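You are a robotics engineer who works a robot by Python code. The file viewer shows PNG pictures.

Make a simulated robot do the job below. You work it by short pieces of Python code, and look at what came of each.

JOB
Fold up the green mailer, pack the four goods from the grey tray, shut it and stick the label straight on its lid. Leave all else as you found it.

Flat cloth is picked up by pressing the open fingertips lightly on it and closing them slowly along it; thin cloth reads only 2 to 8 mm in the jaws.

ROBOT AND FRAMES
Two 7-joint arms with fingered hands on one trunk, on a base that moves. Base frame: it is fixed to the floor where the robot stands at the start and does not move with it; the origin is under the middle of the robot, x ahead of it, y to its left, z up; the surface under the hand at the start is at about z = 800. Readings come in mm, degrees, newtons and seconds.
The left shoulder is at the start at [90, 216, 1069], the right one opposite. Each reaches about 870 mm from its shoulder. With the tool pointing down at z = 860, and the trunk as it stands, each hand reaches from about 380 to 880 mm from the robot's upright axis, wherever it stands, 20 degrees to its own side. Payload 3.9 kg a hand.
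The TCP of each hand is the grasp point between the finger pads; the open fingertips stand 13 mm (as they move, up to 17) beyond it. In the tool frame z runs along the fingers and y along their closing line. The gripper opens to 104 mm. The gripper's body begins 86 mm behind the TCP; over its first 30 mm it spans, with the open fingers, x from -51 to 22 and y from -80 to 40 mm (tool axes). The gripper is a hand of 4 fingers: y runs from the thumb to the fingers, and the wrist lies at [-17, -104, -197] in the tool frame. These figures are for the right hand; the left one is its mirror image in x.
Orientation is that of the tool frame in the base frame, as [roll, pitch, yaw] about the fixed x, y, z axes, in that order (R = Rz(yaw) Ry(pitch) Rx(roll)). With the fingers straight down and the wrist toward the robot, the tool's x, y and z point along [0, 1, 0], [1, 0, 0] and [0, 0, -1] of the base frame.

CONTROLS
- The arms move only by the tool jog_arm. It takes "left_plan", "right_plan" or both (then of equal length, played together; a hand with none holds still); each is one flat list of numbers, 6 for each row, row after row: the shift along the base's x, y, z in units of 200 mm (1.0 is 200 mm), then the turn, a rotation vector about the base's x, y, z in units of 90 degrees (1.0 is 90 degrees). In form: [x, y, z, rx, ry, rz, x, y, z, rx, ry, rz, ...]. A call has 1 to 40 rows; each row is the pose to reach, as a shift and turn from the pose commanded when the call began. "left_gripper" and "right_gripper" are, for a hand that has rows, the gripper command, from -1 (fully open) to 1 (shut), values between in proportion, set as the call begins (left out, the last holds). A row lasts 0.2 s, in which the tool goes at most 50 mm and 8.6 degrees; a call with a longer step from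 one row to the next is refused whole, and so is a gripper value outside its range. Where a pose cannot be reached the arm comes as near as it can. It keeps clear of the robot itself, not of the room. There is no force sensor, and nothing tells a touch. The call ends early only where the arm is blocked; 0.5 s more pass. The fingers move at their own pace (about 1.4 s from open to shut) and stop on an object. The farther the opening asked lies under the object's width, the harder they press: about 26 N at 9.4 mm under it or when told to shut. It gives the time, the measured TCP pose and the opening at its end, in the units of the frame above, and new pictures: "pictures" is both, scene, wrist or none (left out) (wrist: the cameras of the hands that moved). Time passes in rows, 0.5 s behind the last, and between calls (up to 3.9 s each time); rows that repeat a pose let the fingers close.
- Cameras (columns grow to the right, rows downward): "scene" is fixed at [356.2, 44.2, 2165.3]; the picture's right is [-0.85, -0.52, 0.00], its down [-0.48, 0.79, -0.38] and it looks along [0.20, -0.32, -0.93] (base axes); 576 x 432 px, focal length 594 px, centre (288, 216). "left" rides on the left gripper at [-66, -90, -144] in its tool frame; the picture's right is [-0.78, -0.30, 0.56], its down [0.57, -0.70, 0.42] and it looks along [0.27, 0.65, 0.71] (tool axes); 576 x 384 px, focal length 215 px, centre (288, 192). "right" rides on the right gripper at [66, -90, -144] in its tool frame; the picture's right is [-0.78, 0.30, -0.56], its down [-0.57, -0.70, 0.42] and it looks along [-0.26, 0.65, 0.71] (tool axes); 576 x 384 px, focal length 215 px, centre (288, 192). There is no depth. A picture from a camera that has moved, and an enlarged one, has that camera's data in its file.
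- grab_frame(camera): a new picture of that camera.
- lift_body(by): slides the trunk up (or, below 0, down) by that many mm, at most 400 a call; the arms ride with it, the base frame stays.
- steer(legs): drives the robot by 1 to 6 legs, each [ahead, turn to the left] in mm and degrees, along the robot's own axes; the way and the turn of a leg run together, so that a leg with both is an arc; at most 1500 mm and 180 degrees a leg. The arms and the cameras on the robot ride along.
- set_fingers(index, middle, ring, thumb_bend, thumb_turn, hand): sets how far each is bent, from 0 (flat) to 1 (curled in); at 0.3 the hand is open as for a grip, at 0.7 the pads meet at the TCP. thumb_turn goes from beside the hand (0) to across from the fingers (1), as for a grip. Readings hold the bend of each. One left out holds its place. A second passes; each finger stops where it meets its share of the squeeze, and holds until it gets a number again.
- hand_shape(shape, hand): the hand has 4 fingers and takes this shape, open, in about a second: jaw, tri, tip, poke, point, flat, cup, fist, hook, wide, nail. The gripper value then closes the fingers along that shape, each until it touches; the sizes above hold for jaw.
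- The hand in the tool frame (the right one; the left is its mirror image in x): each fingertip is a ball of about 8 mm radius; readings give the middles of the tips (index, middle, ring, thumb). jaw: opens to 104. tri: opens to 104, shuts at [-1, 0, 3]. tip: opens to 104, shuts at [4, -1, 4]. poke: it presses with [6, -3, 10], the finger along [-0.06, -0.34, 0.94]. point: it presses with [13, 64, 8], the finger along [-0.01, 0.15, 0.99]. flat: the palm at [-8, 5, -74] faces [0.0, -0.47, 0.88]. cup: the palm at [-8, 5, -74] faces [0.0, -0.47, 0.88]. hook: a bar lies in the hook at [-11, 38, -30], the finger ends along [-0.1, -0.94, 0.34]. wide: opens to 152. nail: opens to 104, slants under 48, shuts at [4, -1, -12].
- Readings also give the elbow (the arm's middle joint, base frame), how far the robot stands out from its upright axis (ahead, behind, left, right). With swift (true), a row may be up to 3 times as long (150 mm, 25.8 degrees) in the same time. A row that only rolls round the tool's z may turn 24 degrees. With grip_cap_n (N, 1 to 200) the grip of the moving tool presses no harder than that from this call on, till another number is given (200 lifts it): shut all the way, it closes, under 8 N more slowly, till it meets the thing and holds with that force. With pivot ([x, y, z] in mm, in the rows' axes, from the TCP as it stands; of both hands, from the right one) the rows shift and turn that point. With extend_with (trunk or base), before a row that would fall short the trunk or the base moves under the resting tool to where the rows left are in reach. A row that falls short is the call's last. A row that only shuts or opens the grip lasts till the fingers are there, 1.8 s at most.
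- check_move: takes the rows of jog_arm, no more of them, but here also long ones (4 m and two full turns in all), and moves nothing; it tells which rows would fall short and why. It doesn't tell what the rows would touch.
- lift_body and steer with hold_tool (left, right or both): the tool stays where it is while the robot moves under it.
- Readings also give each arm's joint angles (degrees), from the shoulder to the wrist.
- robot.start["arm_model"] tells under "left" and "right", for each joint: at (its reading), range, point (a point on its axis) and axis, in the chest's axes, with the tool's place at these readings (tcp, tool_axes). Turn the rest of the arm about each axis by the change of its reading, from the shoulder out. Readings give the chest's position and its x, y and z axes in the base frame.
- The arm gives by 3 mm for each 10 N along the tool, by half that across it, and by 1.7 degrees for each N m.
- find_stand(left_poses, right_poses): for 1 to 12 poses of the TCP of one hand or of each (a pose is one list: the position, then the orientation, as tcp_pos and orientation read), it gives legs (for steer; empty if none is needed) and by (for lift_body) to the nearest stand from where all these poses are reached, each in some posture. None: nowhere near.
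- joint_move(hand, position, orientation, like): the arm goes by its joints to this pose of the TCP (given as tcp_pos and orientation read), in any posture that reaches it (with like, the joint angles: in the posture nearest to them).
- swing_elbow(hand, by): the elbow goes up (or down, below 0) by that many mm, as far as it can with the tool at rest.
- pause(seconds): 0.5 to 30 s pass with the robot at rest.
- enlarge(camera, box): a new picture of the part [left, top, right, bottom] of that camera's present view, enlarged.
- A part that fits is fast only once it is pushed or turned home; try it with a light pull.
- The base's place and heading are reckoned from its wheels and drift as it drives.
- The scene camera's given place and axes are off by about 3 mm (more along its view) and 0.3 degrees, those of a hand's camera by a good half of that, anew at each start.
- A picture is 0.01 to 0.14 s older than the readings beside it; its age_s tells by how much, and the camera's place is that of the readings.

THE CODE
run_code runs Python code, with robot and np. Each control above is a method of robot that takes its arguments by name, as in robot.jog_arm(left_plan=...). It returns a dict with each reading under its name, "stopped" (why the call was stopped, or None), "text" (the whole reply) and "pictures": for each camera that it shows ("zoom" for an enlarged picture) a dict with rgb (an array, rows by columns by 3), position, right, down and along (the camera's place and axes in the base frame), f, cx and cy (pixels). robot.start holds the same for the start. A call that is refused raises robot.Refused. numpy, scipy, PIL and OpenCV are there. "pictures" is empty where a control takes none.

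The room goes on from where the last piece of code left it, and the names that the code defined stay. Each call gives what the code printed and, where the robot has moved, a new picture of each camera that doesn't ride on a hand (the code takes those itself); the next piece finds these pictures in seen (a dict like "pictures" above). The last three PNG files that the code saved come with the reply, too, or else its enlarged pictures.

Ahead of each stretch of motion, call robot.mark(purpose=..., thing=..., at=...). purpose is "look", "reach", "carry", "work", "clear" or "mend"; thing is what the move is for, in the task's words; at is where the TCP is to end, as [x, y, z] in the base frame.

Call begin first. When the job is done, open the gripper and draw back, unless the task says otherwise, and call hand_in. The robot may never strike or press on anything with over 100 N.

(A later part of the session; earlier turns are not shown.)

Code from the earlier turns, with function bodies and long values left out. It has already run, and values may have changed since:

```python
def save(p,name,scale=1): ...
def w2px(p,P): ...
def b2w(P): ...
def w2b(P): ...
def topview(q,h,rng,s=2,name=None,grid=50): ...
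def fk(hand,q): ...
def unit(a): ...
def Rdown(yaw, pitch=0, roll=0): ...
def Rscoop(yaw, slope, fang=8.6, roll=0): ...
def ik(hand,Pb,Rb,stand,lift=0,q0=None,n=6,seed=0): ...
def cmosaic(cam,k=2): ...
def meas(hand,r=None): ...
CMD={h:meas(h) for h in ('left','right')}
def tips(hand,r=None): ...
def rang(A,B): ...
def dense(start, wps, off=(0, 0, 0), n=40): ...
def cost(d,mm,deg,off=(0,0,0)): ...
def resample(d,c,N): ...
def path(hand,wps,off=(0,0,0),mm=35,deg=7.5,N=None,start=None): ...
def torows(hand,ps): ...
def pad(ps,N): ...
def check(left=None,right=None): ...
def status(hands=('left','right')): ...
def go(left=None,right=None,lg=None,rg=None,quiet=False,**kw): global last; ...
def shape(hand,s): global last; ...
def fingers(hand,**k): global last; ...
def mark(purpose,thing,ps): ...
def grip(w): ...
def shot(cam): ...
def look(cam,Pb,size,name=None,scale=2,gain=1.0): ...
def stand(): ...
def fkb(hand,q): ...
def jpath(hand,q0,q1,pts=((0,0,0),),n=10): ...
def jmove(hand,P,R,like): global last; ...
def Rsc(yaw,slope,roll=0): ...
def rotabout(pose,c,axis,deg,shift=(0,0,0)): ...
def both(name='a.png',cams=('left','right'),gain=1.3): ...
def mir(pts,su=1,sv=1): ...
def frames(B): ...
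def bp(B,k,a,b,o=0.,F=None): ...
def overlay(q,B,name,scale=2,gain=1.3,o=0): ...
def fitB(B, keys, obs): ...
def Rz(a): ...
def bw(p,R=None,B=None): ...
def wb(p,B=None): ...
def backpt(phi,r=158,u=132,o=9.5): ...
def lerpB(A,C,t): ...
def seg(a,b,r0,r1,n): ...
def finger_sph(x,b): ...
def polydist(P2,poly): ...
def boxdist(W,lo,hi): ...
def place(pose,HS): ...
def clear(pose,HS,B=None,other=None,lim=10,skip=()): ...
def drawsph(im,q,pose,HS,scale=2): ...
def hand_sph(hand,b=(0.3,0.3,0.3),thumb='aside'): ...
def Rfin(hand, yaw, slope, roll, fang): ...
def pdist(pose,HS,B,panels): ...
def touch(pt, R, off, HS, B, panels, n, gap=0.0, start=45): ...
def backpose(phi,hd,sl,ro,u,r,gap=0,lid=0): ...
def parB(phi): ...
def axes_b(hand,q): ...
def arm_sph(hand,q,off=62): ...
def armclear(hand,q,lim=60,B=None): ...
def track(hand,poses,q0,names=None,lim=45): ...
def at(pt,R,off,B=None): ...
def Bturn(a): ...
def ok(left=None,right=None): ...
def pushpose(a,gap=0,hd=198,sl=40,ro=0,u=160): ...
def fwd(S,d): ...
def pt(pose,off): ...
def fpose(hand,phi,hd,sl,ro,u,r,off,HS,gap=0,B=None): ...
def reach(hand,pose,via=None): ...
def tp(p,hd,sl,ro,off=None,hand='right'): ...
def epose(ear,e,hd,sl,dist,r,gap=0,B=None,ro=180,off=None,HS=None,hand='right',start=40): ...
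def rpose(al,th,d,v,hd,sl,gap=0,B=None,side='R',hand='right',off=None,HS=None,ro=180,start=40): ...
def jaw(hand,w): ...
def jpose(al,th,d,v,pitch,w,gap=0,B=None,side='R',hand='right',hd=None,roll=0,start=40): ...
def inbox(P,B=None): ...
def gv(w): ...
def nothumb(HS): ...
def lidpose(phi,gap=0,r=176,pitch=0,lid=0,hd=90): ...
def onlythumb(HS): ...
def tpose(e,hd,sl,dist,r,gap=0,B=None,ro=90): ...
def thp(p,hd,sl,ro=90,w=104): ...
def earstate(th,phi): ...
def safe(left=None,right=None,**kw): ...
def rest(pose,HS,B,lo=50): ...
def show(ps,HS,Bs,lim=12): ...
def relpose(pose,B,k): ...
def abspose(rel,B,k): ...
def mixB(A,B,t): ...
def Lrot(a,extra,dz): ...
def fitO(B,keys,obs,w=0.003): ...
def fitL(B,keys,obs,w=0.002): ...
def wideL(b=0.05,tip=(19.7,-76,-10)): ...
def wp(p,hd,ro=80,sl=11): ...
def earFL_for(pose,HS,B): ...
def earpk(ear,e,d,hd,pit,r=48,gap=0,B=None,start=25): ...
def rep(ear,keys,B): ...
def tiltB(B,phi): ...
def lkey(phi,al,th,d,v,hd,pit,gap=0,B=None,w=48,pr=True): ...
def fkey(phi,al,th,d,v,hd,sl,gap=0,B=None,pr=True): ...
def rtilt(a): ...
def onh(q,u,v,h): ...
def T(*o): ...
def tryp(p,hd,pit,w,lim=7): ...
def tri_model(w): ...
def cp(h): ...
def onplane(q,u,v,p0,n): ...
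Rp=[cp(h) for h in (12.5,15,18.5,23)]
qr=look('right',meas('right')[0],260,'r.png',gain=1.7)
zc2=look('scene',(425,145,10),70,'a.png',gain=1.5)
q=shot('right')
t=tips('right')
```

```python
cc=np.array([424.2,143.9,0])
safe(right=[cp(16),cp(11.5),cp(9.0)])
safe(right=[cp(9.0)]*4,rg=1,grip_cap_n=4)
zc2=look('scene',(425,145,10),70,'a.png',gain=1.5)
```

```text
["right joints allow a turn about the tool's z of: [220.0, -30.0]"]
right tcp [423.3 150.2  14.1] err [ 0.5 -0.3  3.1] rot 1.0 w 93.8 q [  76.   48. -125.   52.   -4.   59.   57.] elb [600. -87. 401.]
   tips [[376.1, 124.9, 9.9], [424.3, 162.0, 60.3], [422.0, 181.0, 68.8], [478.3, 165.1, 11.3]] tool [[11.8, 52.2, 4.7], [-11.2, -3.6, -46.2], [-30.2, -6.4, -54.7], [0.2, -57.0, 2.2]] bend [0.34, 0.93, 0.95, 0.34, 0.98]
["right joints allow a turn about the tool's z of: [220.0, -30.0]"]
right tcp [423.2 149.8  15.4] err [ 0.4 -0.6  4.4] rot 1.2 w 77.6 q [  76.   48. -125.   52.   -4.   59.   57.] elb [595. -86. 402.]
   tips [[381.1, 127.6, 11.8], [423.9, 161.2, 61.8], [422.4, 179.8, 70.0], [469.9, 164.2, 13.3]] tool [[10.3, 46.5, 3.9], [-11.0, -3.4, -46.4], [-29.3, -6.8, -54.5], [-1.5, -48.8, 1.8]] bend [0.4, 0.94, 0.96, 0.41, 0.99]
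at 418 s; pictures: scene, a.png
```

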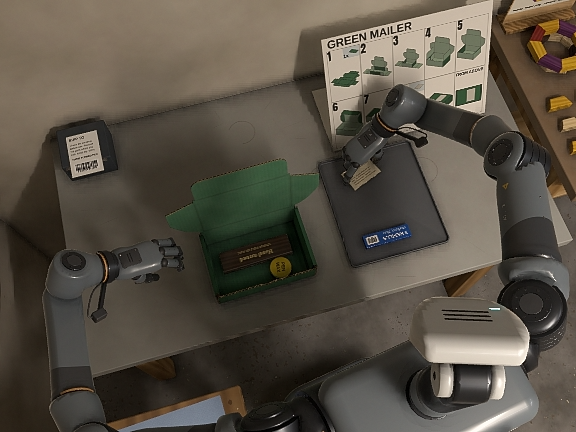

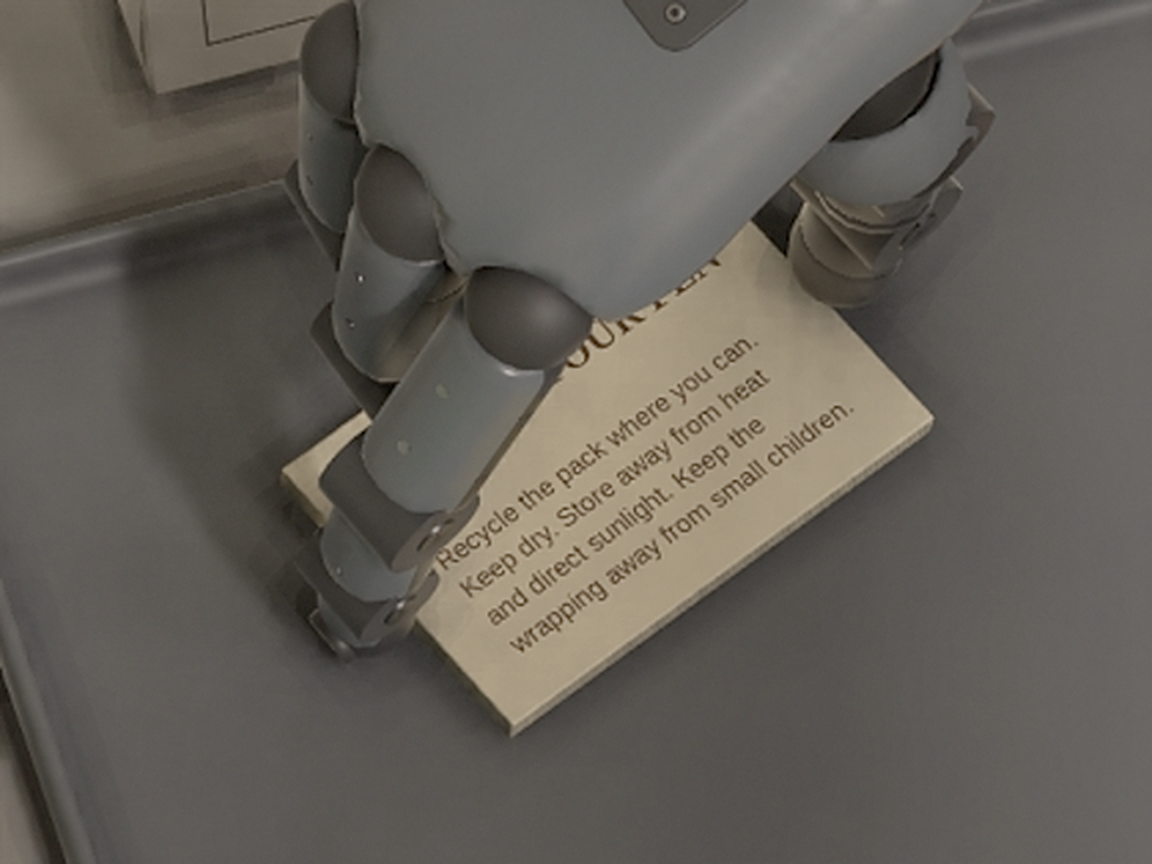

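```python
c=CMD['right']; TT=np.array([-0.7,-49,2.5]); pv=c[0]+c[1]@TT; axv=np.array([-np.sin(np.radians(21.2)),np.cos(np.radians(21.2)),0])
def tl_(a,dz): return rotabout(c,pv,axv,a,shift=(0,0,dz))
Rp=[tl_(2.5,0.8),tl_(6,1.8),tl_(10.5,2.6),tl_(15,3.2)]
print([ (p[0]+p[1]@np.array([10.5,46.5,5])).round(1) for p in Rp])
mark('work','care card (raise one end)',Rp)
safe(right=Rp)
zc2=look('scene',(425,145,10),70,'a.png',gain=1.5)
qr=look('right',meas('right')[0],260,'r.png',gain=1.7)
```

```text
[array([380.6, 128.3,  12.2]), array([381. , 128.4,  19.1]), array([382. , 128.8,  27.3]), array([383.6, 129.4,  35.3])]
["right joints allow a turn about the tool's z of: [250.0, -10.0]"]
right tcp [426.9 149.7  28.2] err [ 1.6 -1.7  1.5] rot 1.2 w 65.9 q [  68.   44. -120.   38.    6.   76.   51.] elb [593. -94. 356.]
   tips [[394.2, 129.9, 33.0], [439.8, 166.4, 78.1], [440.0, 186.6, 84.3], [461.8, 159.0, 15.7]] tool [[10.4, 36.7, 5.3], [-11.6, -3.1, -52.9], [-30.8, -6.7, -60.7], [0.0, -38.1, 2.5]] bend [0.47, 0.98, 1.0, 0.44, 1.0]
at 420 s; pictures: scene, a.png, r.png
```

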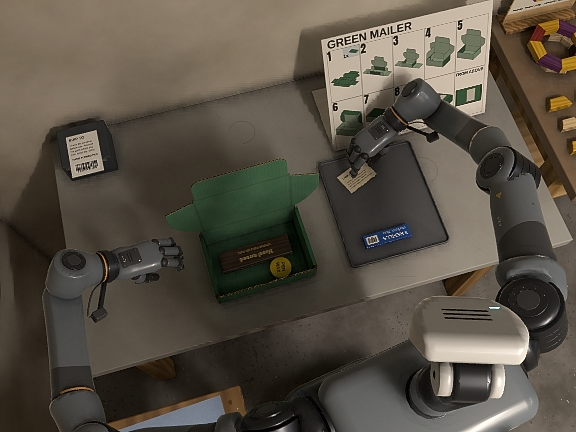

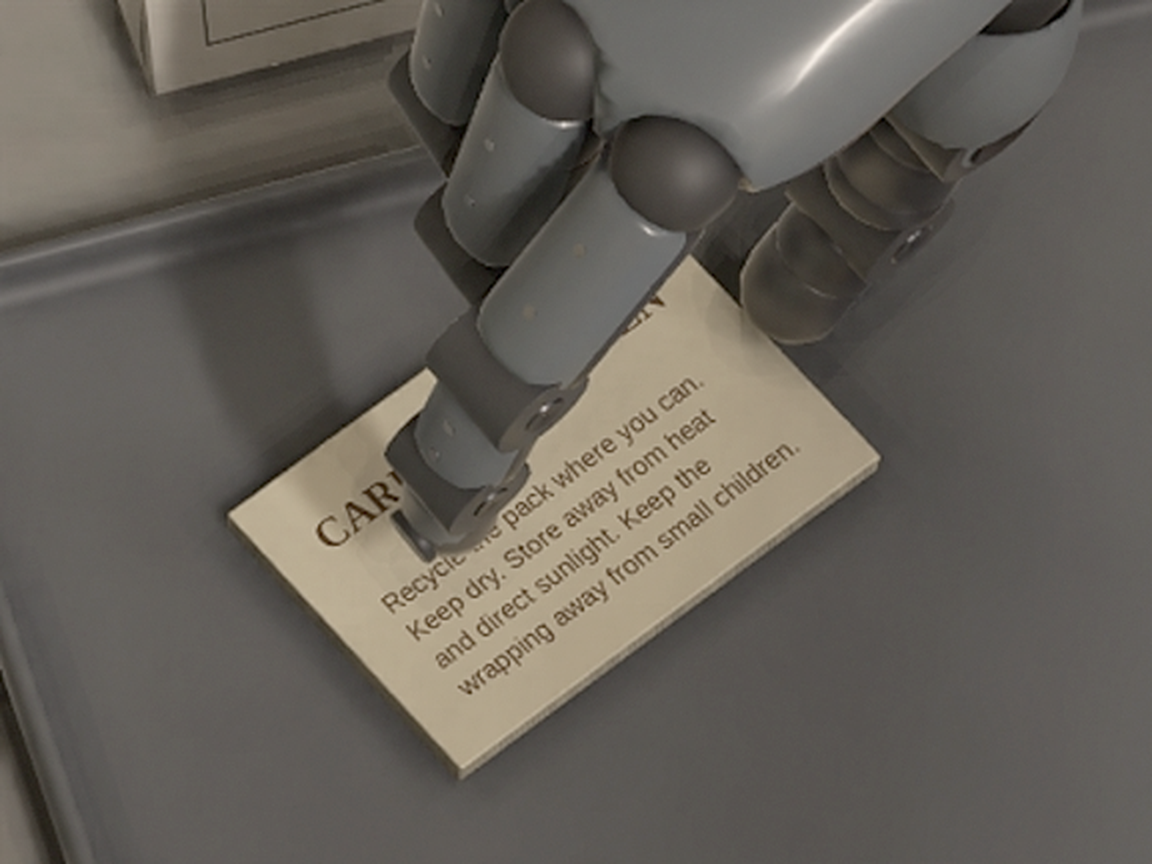

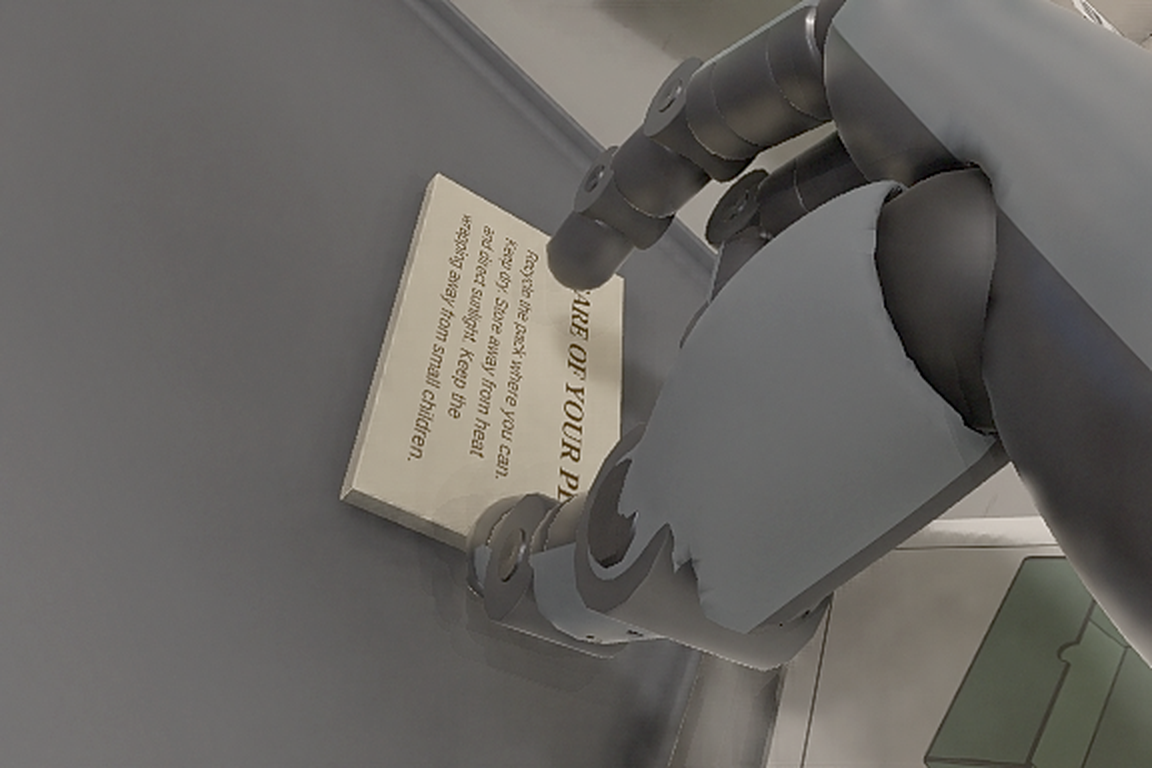

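```python
P3=[onh(qr,a/2,b/2,7.0) for a,b in [(439,173),(623,279),(351,488)]]; print([p.round(1).tolist() for p in P3])
e=unit(P3[2]-P3[0]); ang=np.degrees(np.arctan2(e[1],e[0])); cc=(P3[0]+P3[1])/2+e*42.7; print(ang,cc)
# nail pinch: tips at x=10 (index) and 0 (thumb), 77 apart -> line is 7.4 deg CCW of tool y
Rn=Rdown(ang+90-7.4,1.5); midn=np.array([5,0,-1.5])
def cn(h): return (np.array([cc[0]-0.5,cc[1]+1.2,h])-Rn@midn,Rn)
Rp=path('right',[(cn(36)[0]+[3,3,2],Rdown(165,6)),cn(36)],mm=30,deg=8.3)
print(ok(None,Rp),len(Rp))
mark('mend','care card in the grey tray',cn(13)[0])
safe(right=Rp,rg=gv(70),grip_cap_n=200,quiet=True)
shape('right','nail')
safe(right=[cn(h) for h in (34,31,27,23)],rg=gv(64))
qr=look('right',meas('right')[0],220,'r.png',gain=1.7)
zl=look('left',(415,125,15),70,'l.png',gain=1.5)
```

```text
[[380.3, 97.7, 7.0], [358.9, 149.1, 7.0], [461.0, 131.0, 7.0]]
22.408225201370282 [409.05315817 139.6701033    7.        ]
every row is in reach 12
["right joints allow a turn about the tool's z of: [130.0, -170.0]"]
["right joints allow a turn about the tool's z of: [130.0, -140.0]"]
right tcp [415.2 141.3  23.1] err [ 1.9 -0.9  1.6] rot 0.9 w 65.3 q [  77.   66. -118.  104.   16.  -30.  103.] elb [ 668. -123.  439.]
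   tips [[395.7, 173.5, 24.4], [426.5, 141.2, 68.5], [446.8, 141.7, 77.7], [426.4, 102.7, 21.4]] tool [[10.2, 36.2, -0.8], [-10.9, -2.5, -45.4], [-30.6, -7.3, -54.7], [-0.4, -40.2, 1.1]] bend [0.51, 0.93, 0.95, 0.4, 1.0]
at 426 s; pictures: scene, r.png, l.png
```

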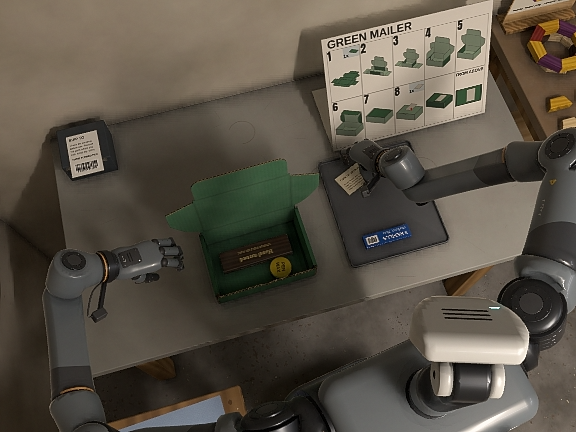

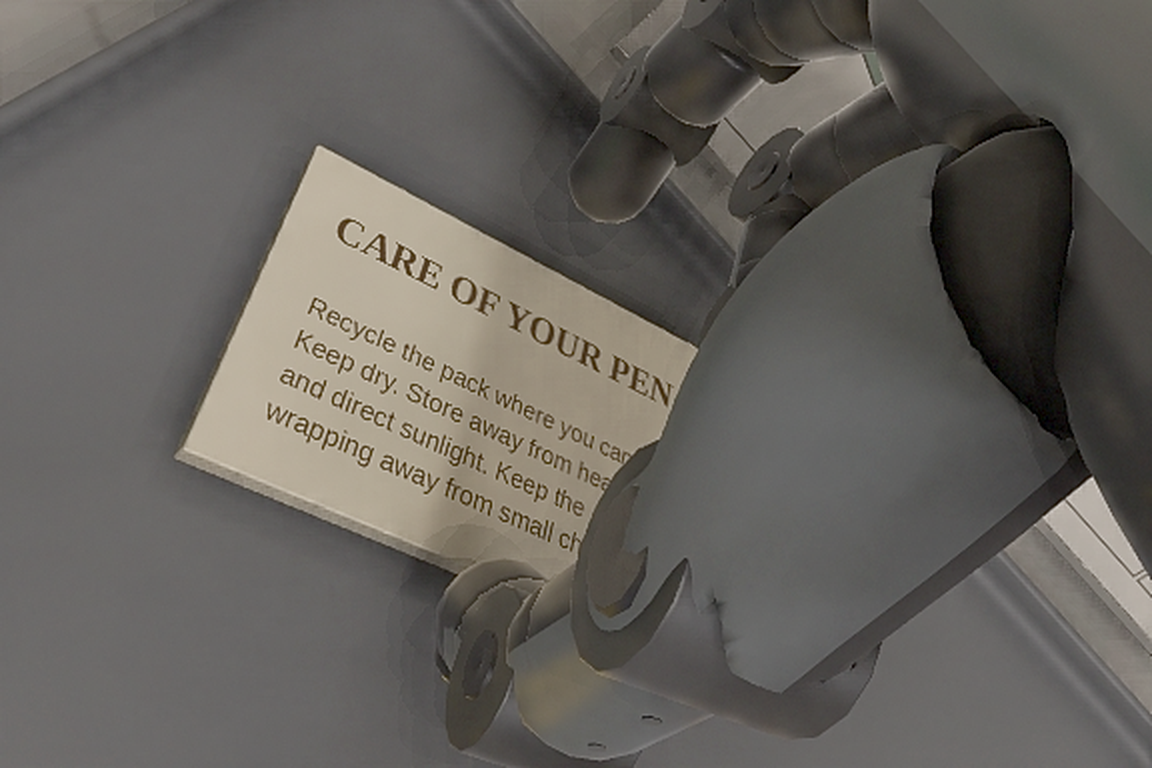

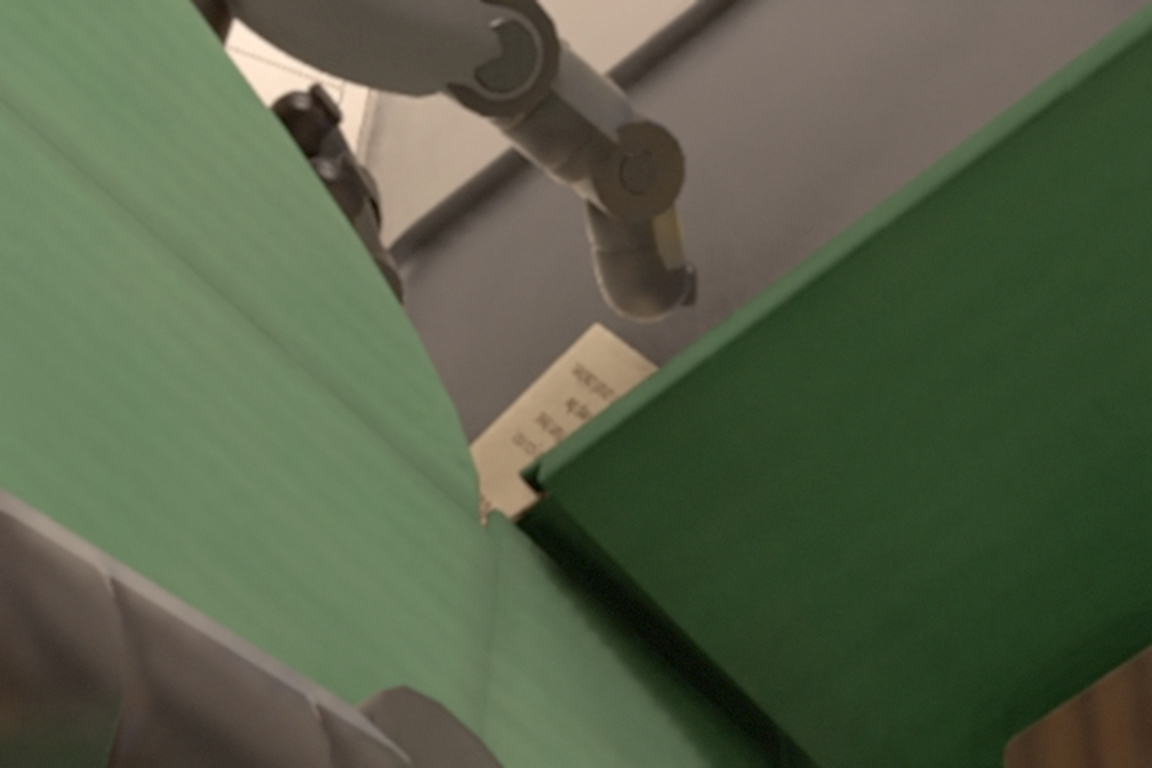

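```python
P4=[onh(qr,a/2,b/2,7.0) for a,b in [(184,448),(319,146),(462,568),(697,348)]]; print([p.round(1).tolist() for p in P4])
e=unit(P4[2]-P4[0]+P4[3]-P4[1]); print(np.degrees(np.arctan2(e[1],e[0]))); cc2=(P4[0]+P4[1])/2+e*42.7; print(cc2)
t=tips('right'); n=np.array([-e[1],e[0],0]); print('index',(t[0]-cc2)@e,(t[0]-cc2)@n,'thumb',(t[3]-cc2)@e,(t[3]-cc2)@n)
print([(w2px(zl,b2w(t[3]+d))*2).round() for d in ([0,0,0],[0,0,-10],n*10)])
```

```text
[[380.0, 97.0, 7.0], [358.3, 147.8, 7.0], [421.8, 114.3, 7.0], [433.4, 180.5, 7.0]]
23.115637937565563
[408.40172374 139.19447465   7.        ]
index 1.7981866861153115 36.510854699877605 thumb 2.2329719320670613 -40.586811527194364
[array([649., 282.]), array([682., 320.]), array([611., 319.])]
at 426 s; pictures: none, as the robot has not moved
```

```python
cc=cc2+n*1.5-e*1.5; Rn=Rdown(23.1+90-7.4,0)
safe(right=[cn(17),cn(12.5),cn(9.5)])
safe(right=[cn(9.5)]*4,rg=1,grip_cap_n=5)
qr=look('right',meas('right')[0],200,'r.png',gain=1.7)
zl=look('left',(415,125,15),70,'l.png',gain=1.5)
zc2=look('scene',(405,140,10),60,'a.png',gain=1.5)
```

```text
["right joints allow a turn about the tool's z of: [130.0, -130.0]"]
right tcp [411.2 141.4  12.7] err [ 0.5 -1.1  4.7] rot 0.5 w 64.1 q [  76.   64. -118.  102.   17.  -29.  102.] elb [ 662. -119.  430.]
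   tips [[390.7, 176.3, 13.2], [423.0, 141.9, 57.5], [441.7, 142.6, 66.6], [422.1, 101.5, 15.2]] tool [[10.0, 39.2, -0.6], [-11.4, -3.0, -44.8], [-29.5, -7.5, -53.9], [0.6, -41.4, -2.4]] bend [0.48, 0.93, 0.95, 0.4, 1.0]
["right joints allow a turn about the tool's z of: [130.0, -130.0]"]
right tcp [412.1 141.7   8.3] err [ 1.3 -0.9  0.3] rot 0.5 w 32.3 q [  76.   64. -118.  102.   17.  -29.  102.] elb [ 664. -121.  433.]
   tips [[397.2, 159.2, 20.5], [423.9, 142.2, 53.1], [442.6, 142.9, 62.1], [418.7, 117.8, 21.8]] tool [[9.5, 20.9, -12.3], [-11.4, -3.0, -44.8], [-29.5, -7.5, -53.9], [0.3, -24.9, -13.4]] bend [0.71, 0.93, 0.95, 0.45, 1.0]
at 430 s; pictures: scene, r.png, l.png, a.png
```

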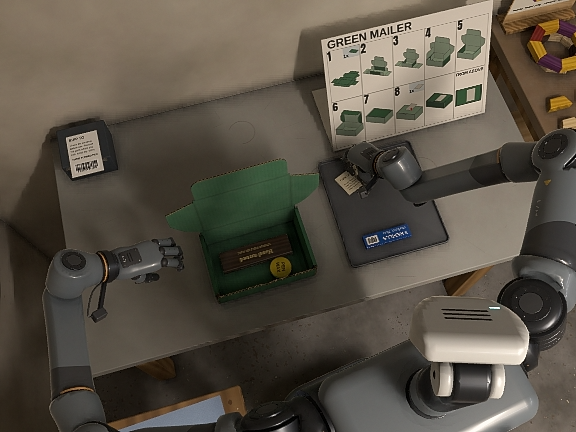

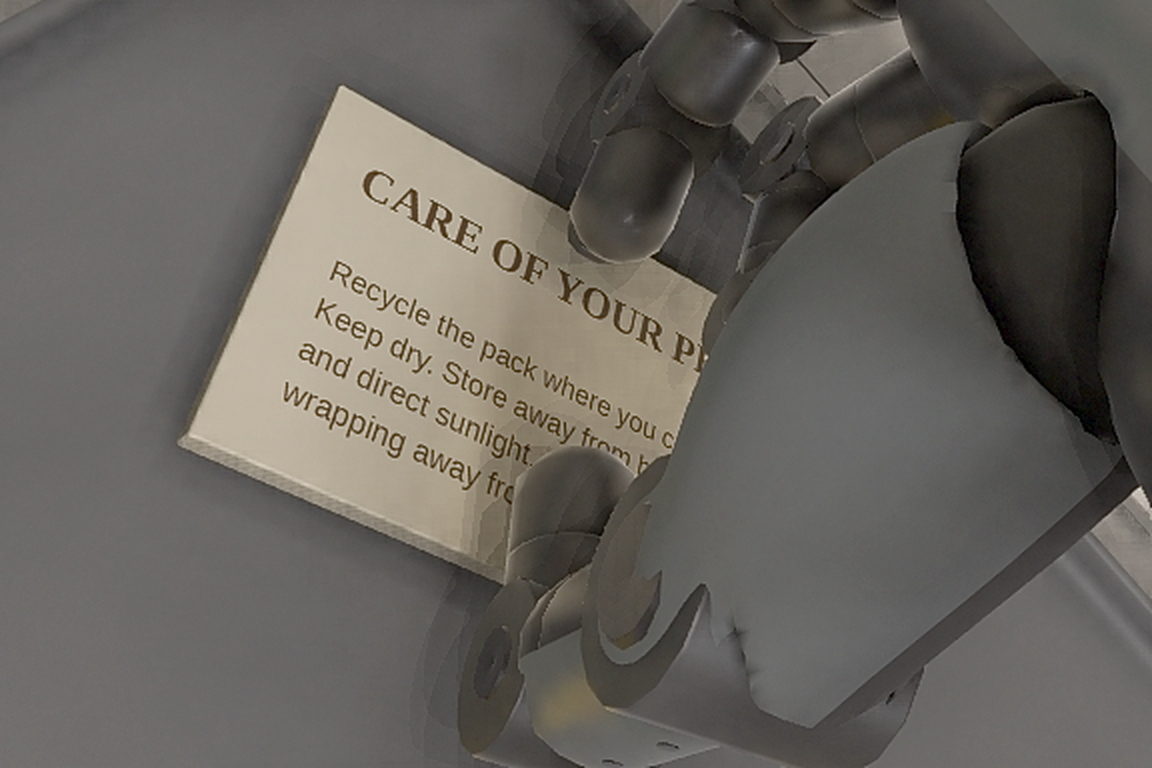

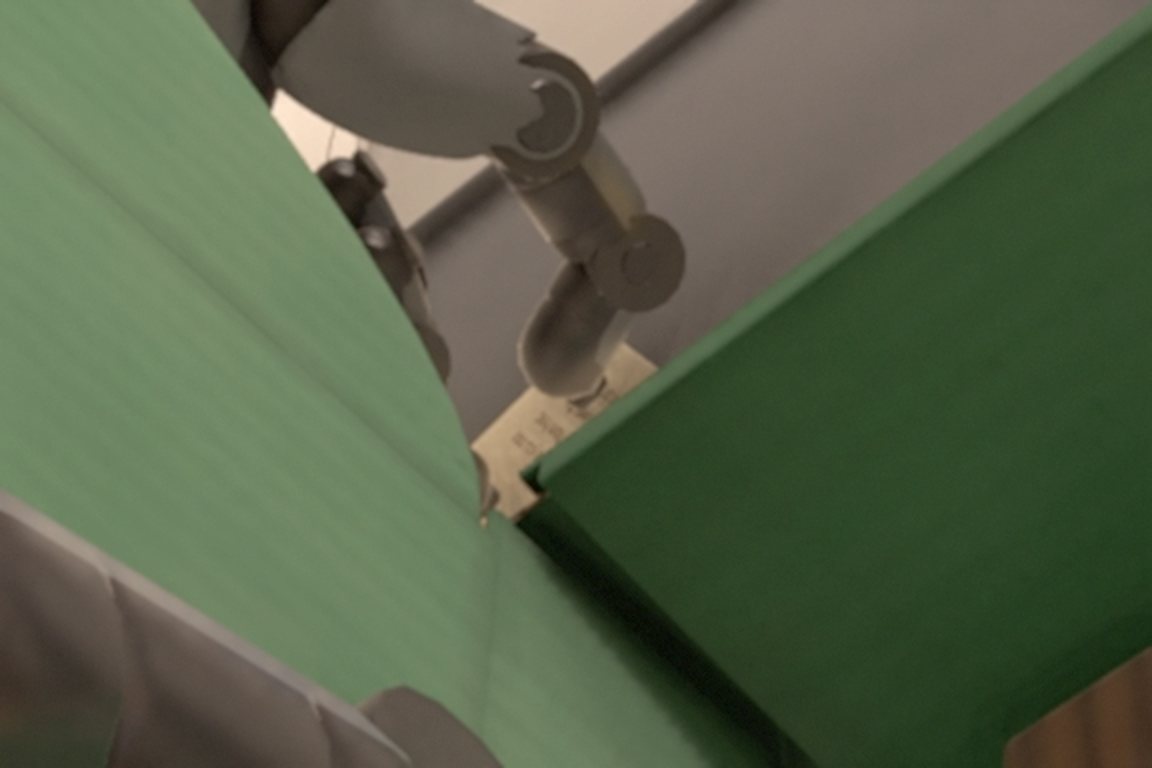

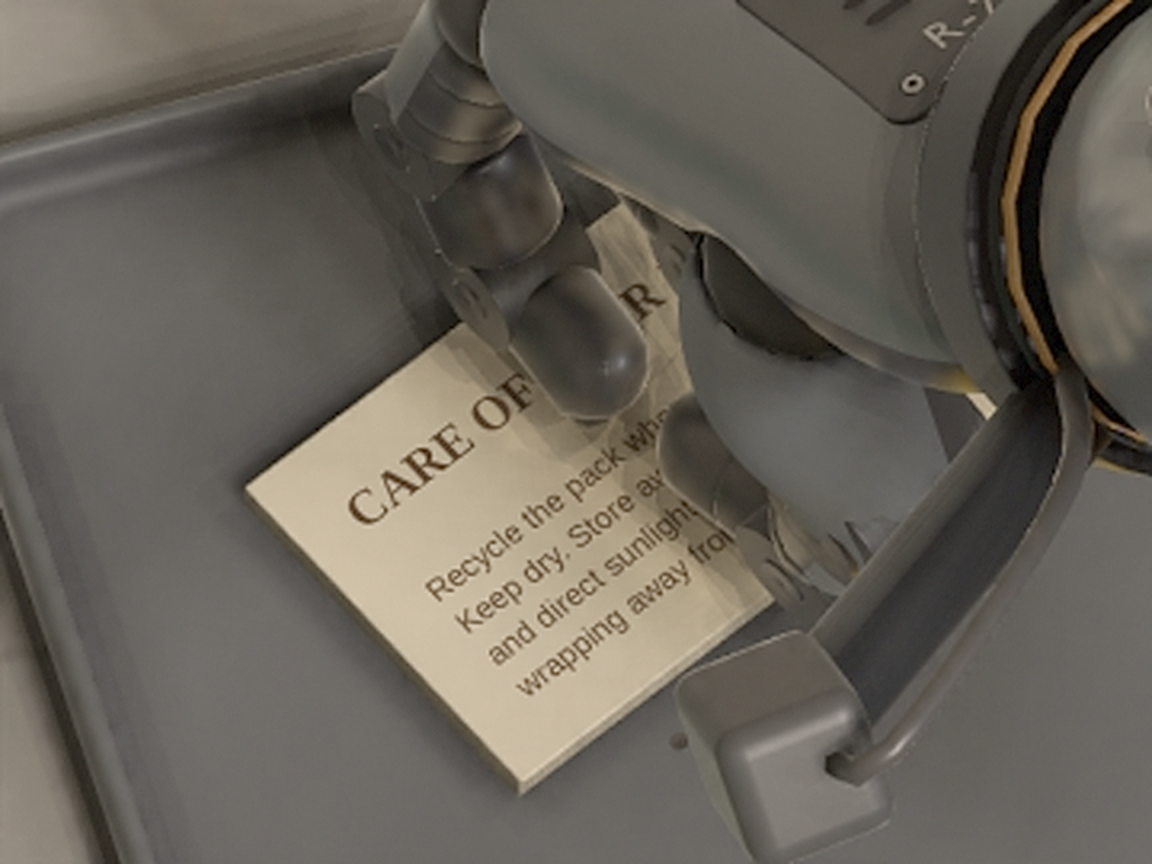

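```python
safe(right=[cn(12)]*3,rg=gv(53),grip_cap_n=200)
t=tips('right'); print('index',(t[0]-cc2)@e,(t[0]-cc2)@n,'thumb',(t[3]-cc2)@e,(t[3]-cc2)@n)
qr=look('right',meas('right')[0],200,'r.png',gain=1.7)
zl=look('left',t[3],50,'l.png',gain=1.5)
print([(w2px(zl,b2w(t[3]+d))*2).round() for d in ([0,0,0],[0,0,-10],n*10)])
P4=[onh(qr,a/2,b/2,7.0) for a,b in [(187,434),(341,86)]]
```

```text
["right joints allow a turn about the tool's z of: [130.0, -130.0]"]
right tcp [411.2 140.9  11.8] err [ 0.4 -1.7  1.3] rot 0.4 w 52.2 q [  76.   64. -118.  102.   18.  -29.  102.] elb [ 663. -122.  432.]
   tips [[392.8, 169.9, 21.1], [423.1, 141.4, 56.6], [441.7, 142.1, 65.6], [420.0, 106.6, 22.2]] tool [[9.7, 32.9, -9.4], [-11.4, -3.0, -44.8], [-29.5, -7.5, -53.9], [1.0, -35.4, -10.2]] bend [0.57, 0.93, 0.95, 0.4, 1.0]
index -2.2500685613672817 34.34750786506563 thumb -2.154079602233356 -34.49971531387034
[array([582., 402.]), array([629., 456.]), array([528., 454.])]
at 431 s; pictures: scene, r.png, l.png
```

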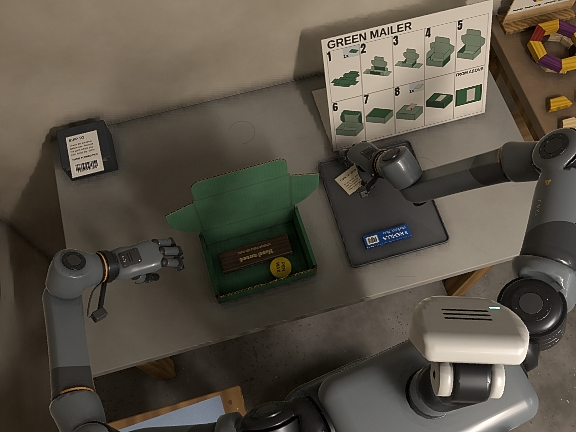

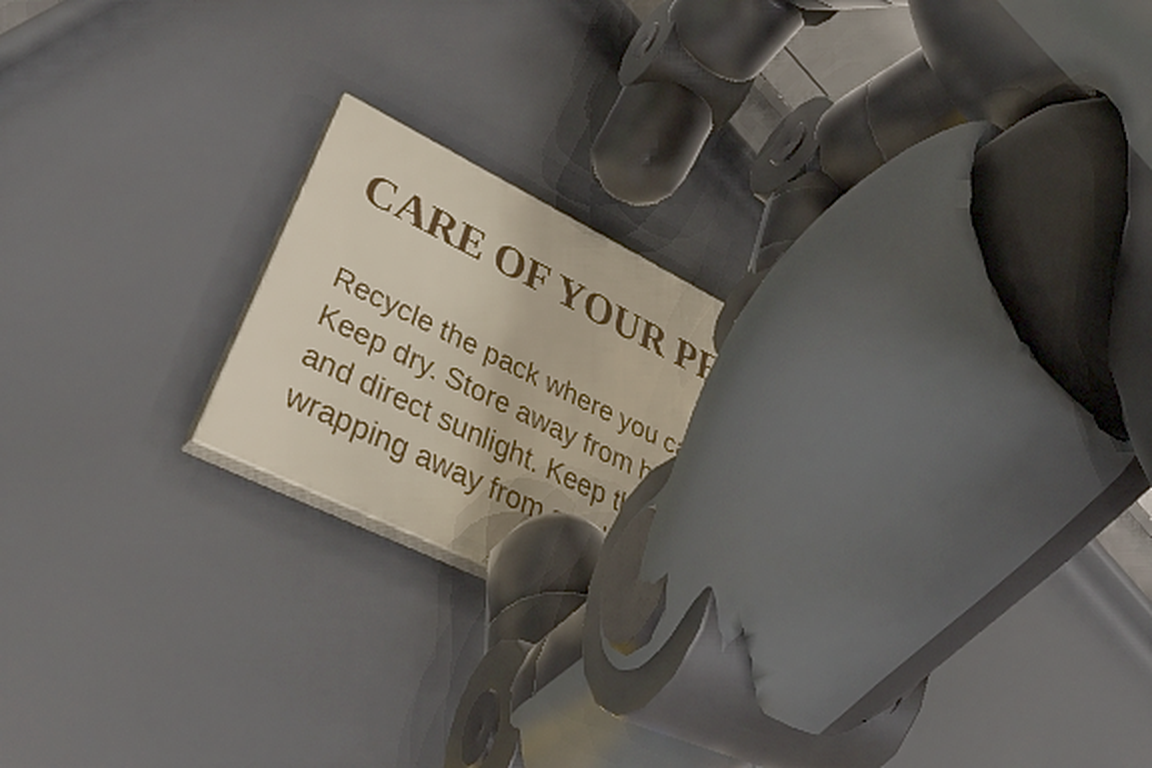

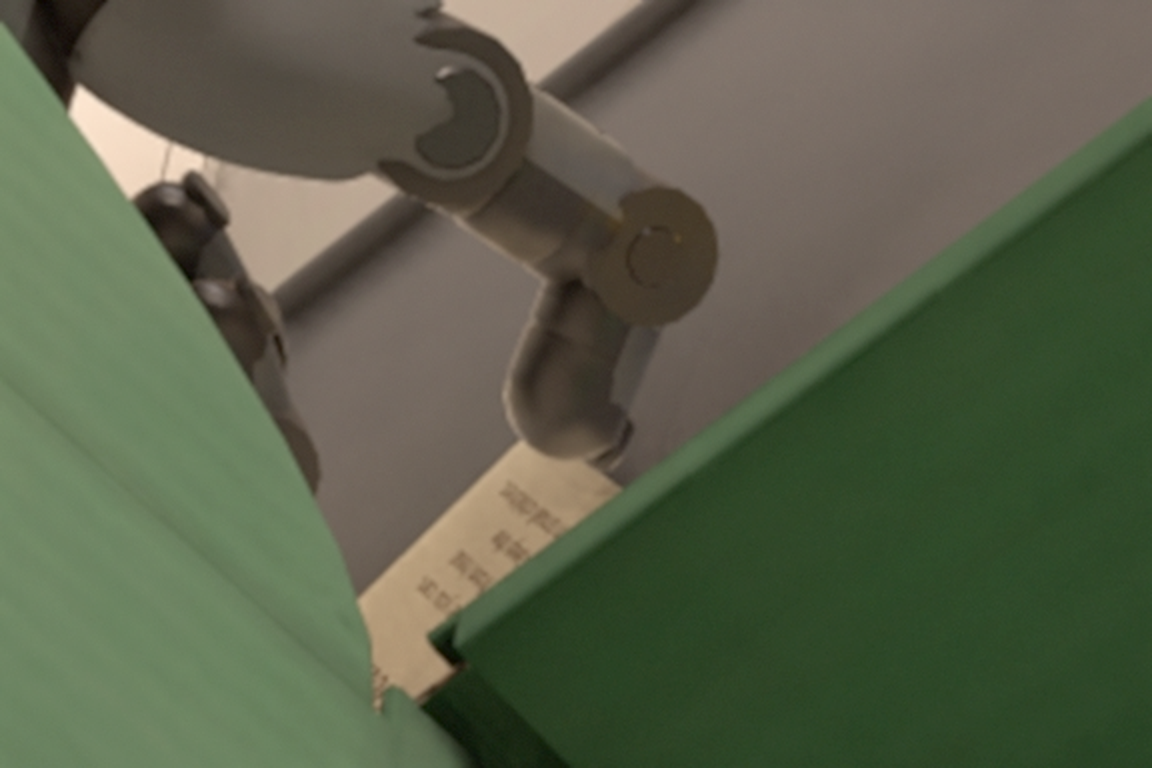

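```python
safe(right=[cn(8),cn(4.5),cn(2)])
safe(right=[cn(0),cn(-2),cn(-3.5),cn(-3.5),cn(-3.5)],rg=1,grip_cap_n=20)
t=tips('right'); print('index',(t[0]-cc2)@e,(t[0]-cc2)@n,'thumb',(t[3]-cc2)@e,(t[3]-cc2)@n)
qr=look('right',meas('right')[0]+[0,0,10],200,'r.png',gain=1.7)
zl=look('left',t[3],50,'l.png',gain=1.5)
zc2=look('scene',(405,140,10),60,'a.png',gain=1.5)
```

```text
["right joints allow a turn about the tool's z of: [160.0, -120.0]"]
right tcp [411.9 142.5   4.2] err [ 1.1 -0.1  3.7] rot 0.5 w 52.3 q [  75.   64. -118.  101.   17.  -29.  102.] elb [ 663. -120.  427.]
   tips [[393.5, 171.5, 13.5], [423.8, 143.0, 49.0], [442.4, 143.7, 58.0], [422.0, 107.5, 14.0]] tool [[9.7, 32.9, -9.4], [-11.4, -3.0, -44.8], [-29.5, -7.5, -53.9], [0.0, -36.4, -9.6]] bend [0.57, 0.93, 0.95, 0.4, 1.0]
["right joints allow a turn about the tool's z of: [160.0, -120.0]"]
right tcp [409.8 140.9   3. ] err [-1.  -1.6  8. ] rot 0.6 w 48.6 q [  74.   63. -117.  100.   16.  -29.  103.] elb [ 662. -121.  425.]
   tips [[392.1, 167.0, 14.5], [421.7, 141.0, 51.2], [441.1, 142.9, 59.0], [419.6, 107.5, 14.1]] tool [[9.8, 30.0, -11.4], [-11.1, -3.2, -48.3], [-30.2, -6.8, -56.2], [-0.1, -34.8, -11.1]] bend [0.62, 0.95, 0.97, 0.4, 1.0]
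index -4.056610930974385 32.01391396766826 thumb -2.110581364006803 -33.50872890351312
at 432 s; pictures: scene, r.png, l.png, a.png
```

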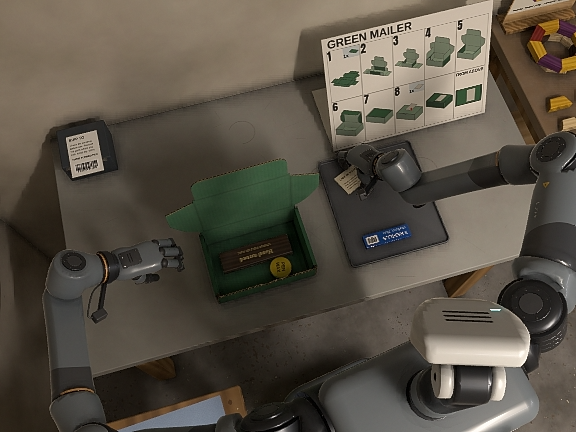

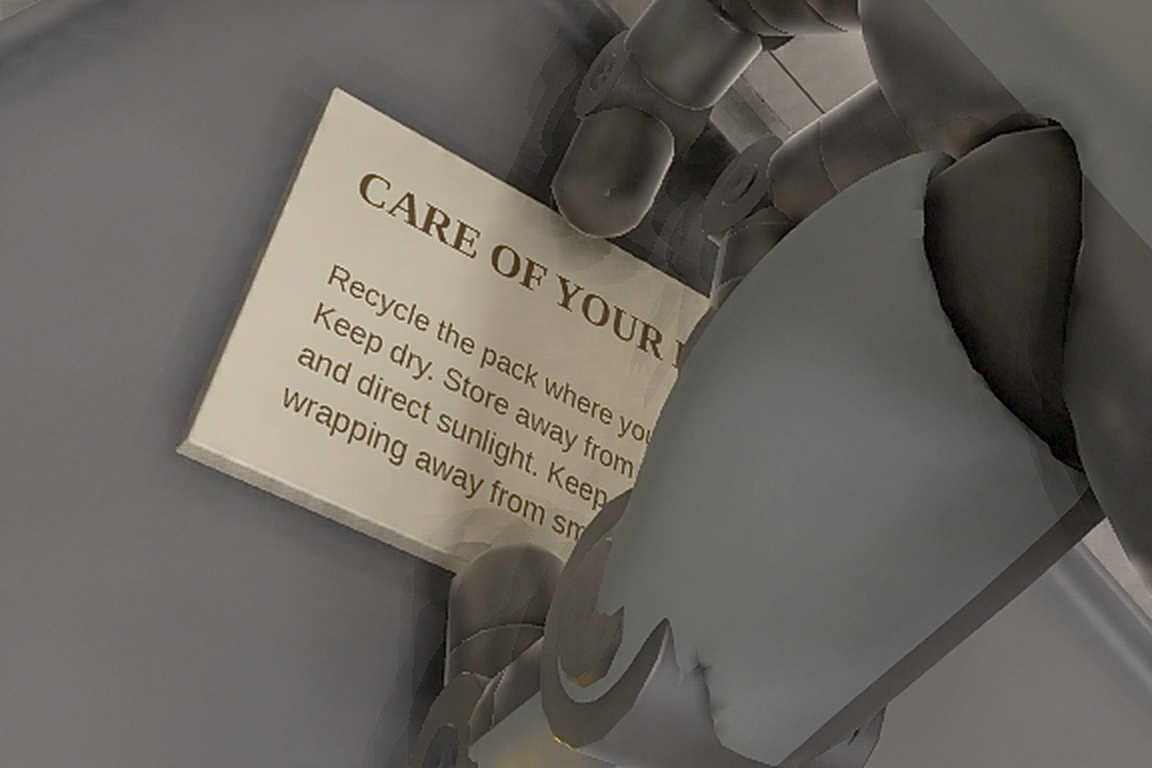

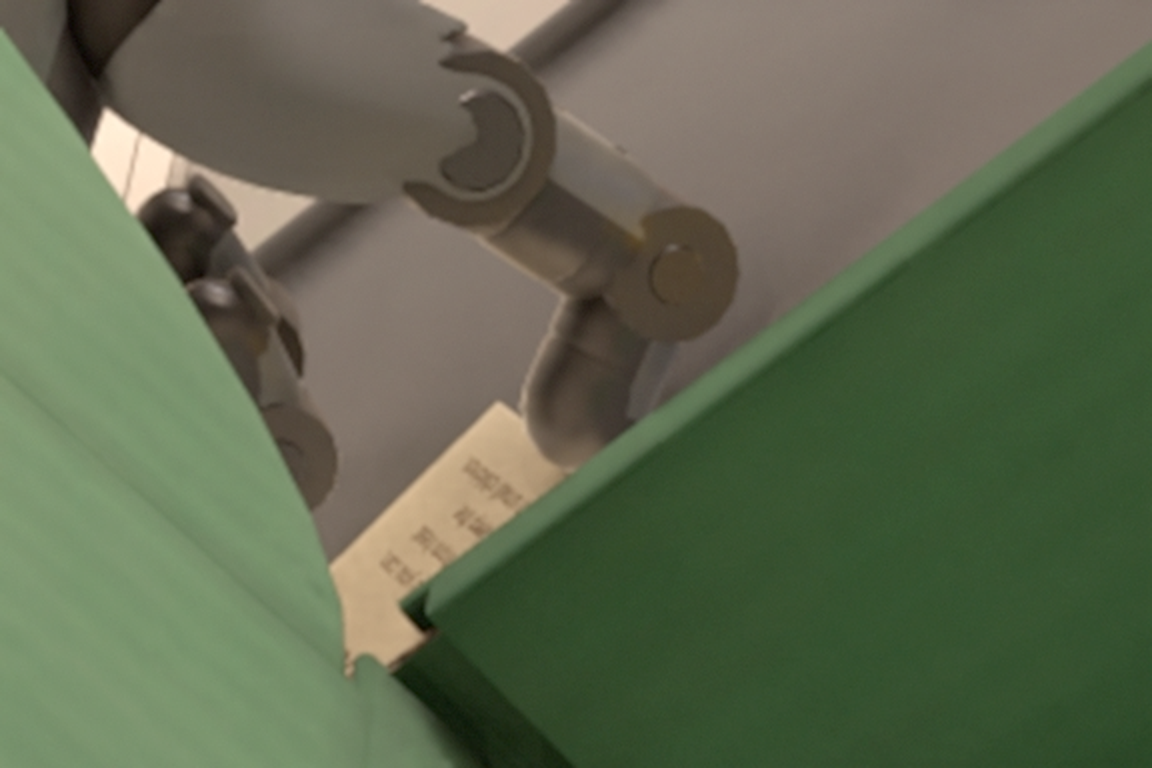

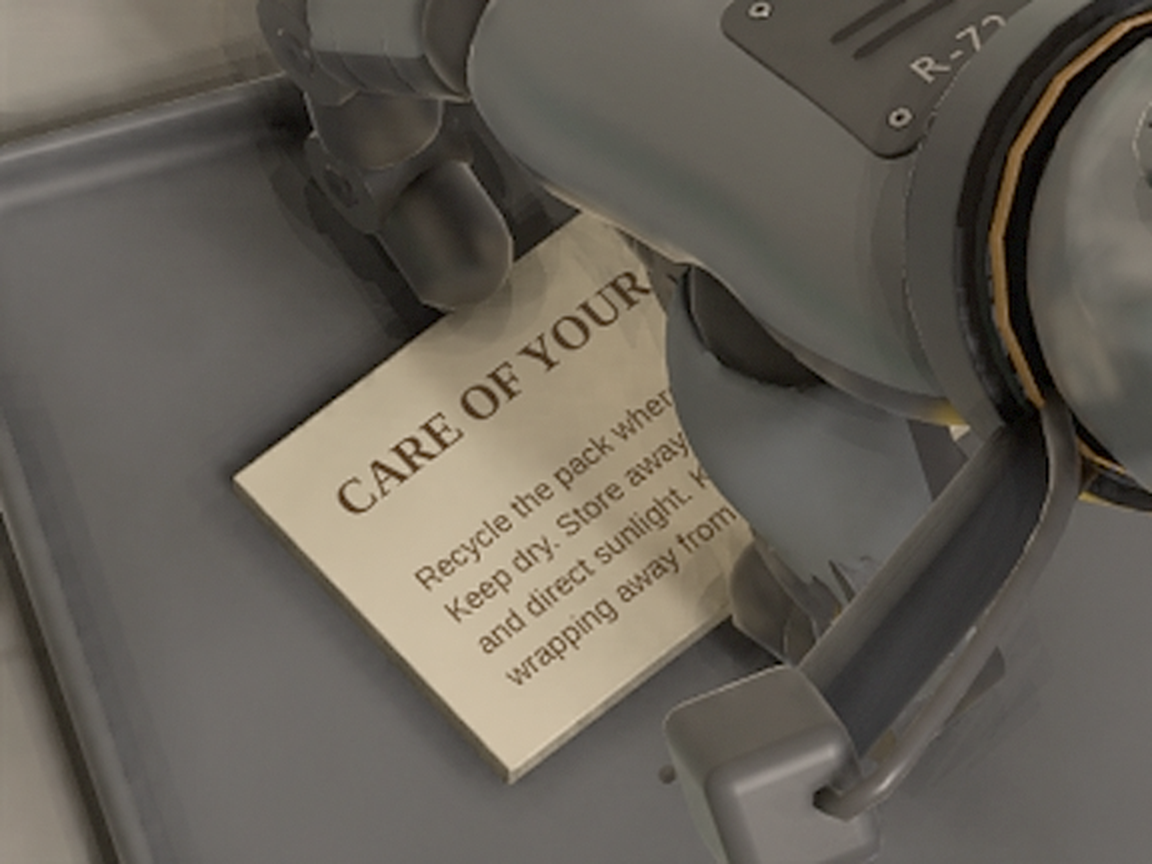

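```python
Rp=[cn(h) for h in (-3.5,0,4,9,16)]
mark('carry','care card',Rp)
safe(right=Rp)
qr=look('right',meas('right')[0]+[0,0,10],200,'r.png',gain=1.7)
zl=look('left',tips('right')[3],60,'l.png',gain=1.5)
```

```text
["right joints allow a turn about the tool's z of: [130.0, -130.0]"]
right tcp [410.5 143.1  15.5] err [-0.2  0.6  1. ] rot 0.6 w 49.2 q [  78.   64. -120.  102.   18.  -29.  103.] elb [ 664. -117.  442.]
   tips [[391.8, 169.4, 26.1], [422.3, 143.7, 66.6], [441.1, 146.6, 74.7], [419.5, 111.1, 26.7]] tool [[10.7, 30.4, -10.8], [-11.3, -3.0, -51.1], [-30.2, -5.5, -59.3], [0.2, -33.3, -11.0]] bend [0.61, 0.96, 0.98, 0.4, 1.0]
at 434 s; pictures: scene, r.png, l.png
```

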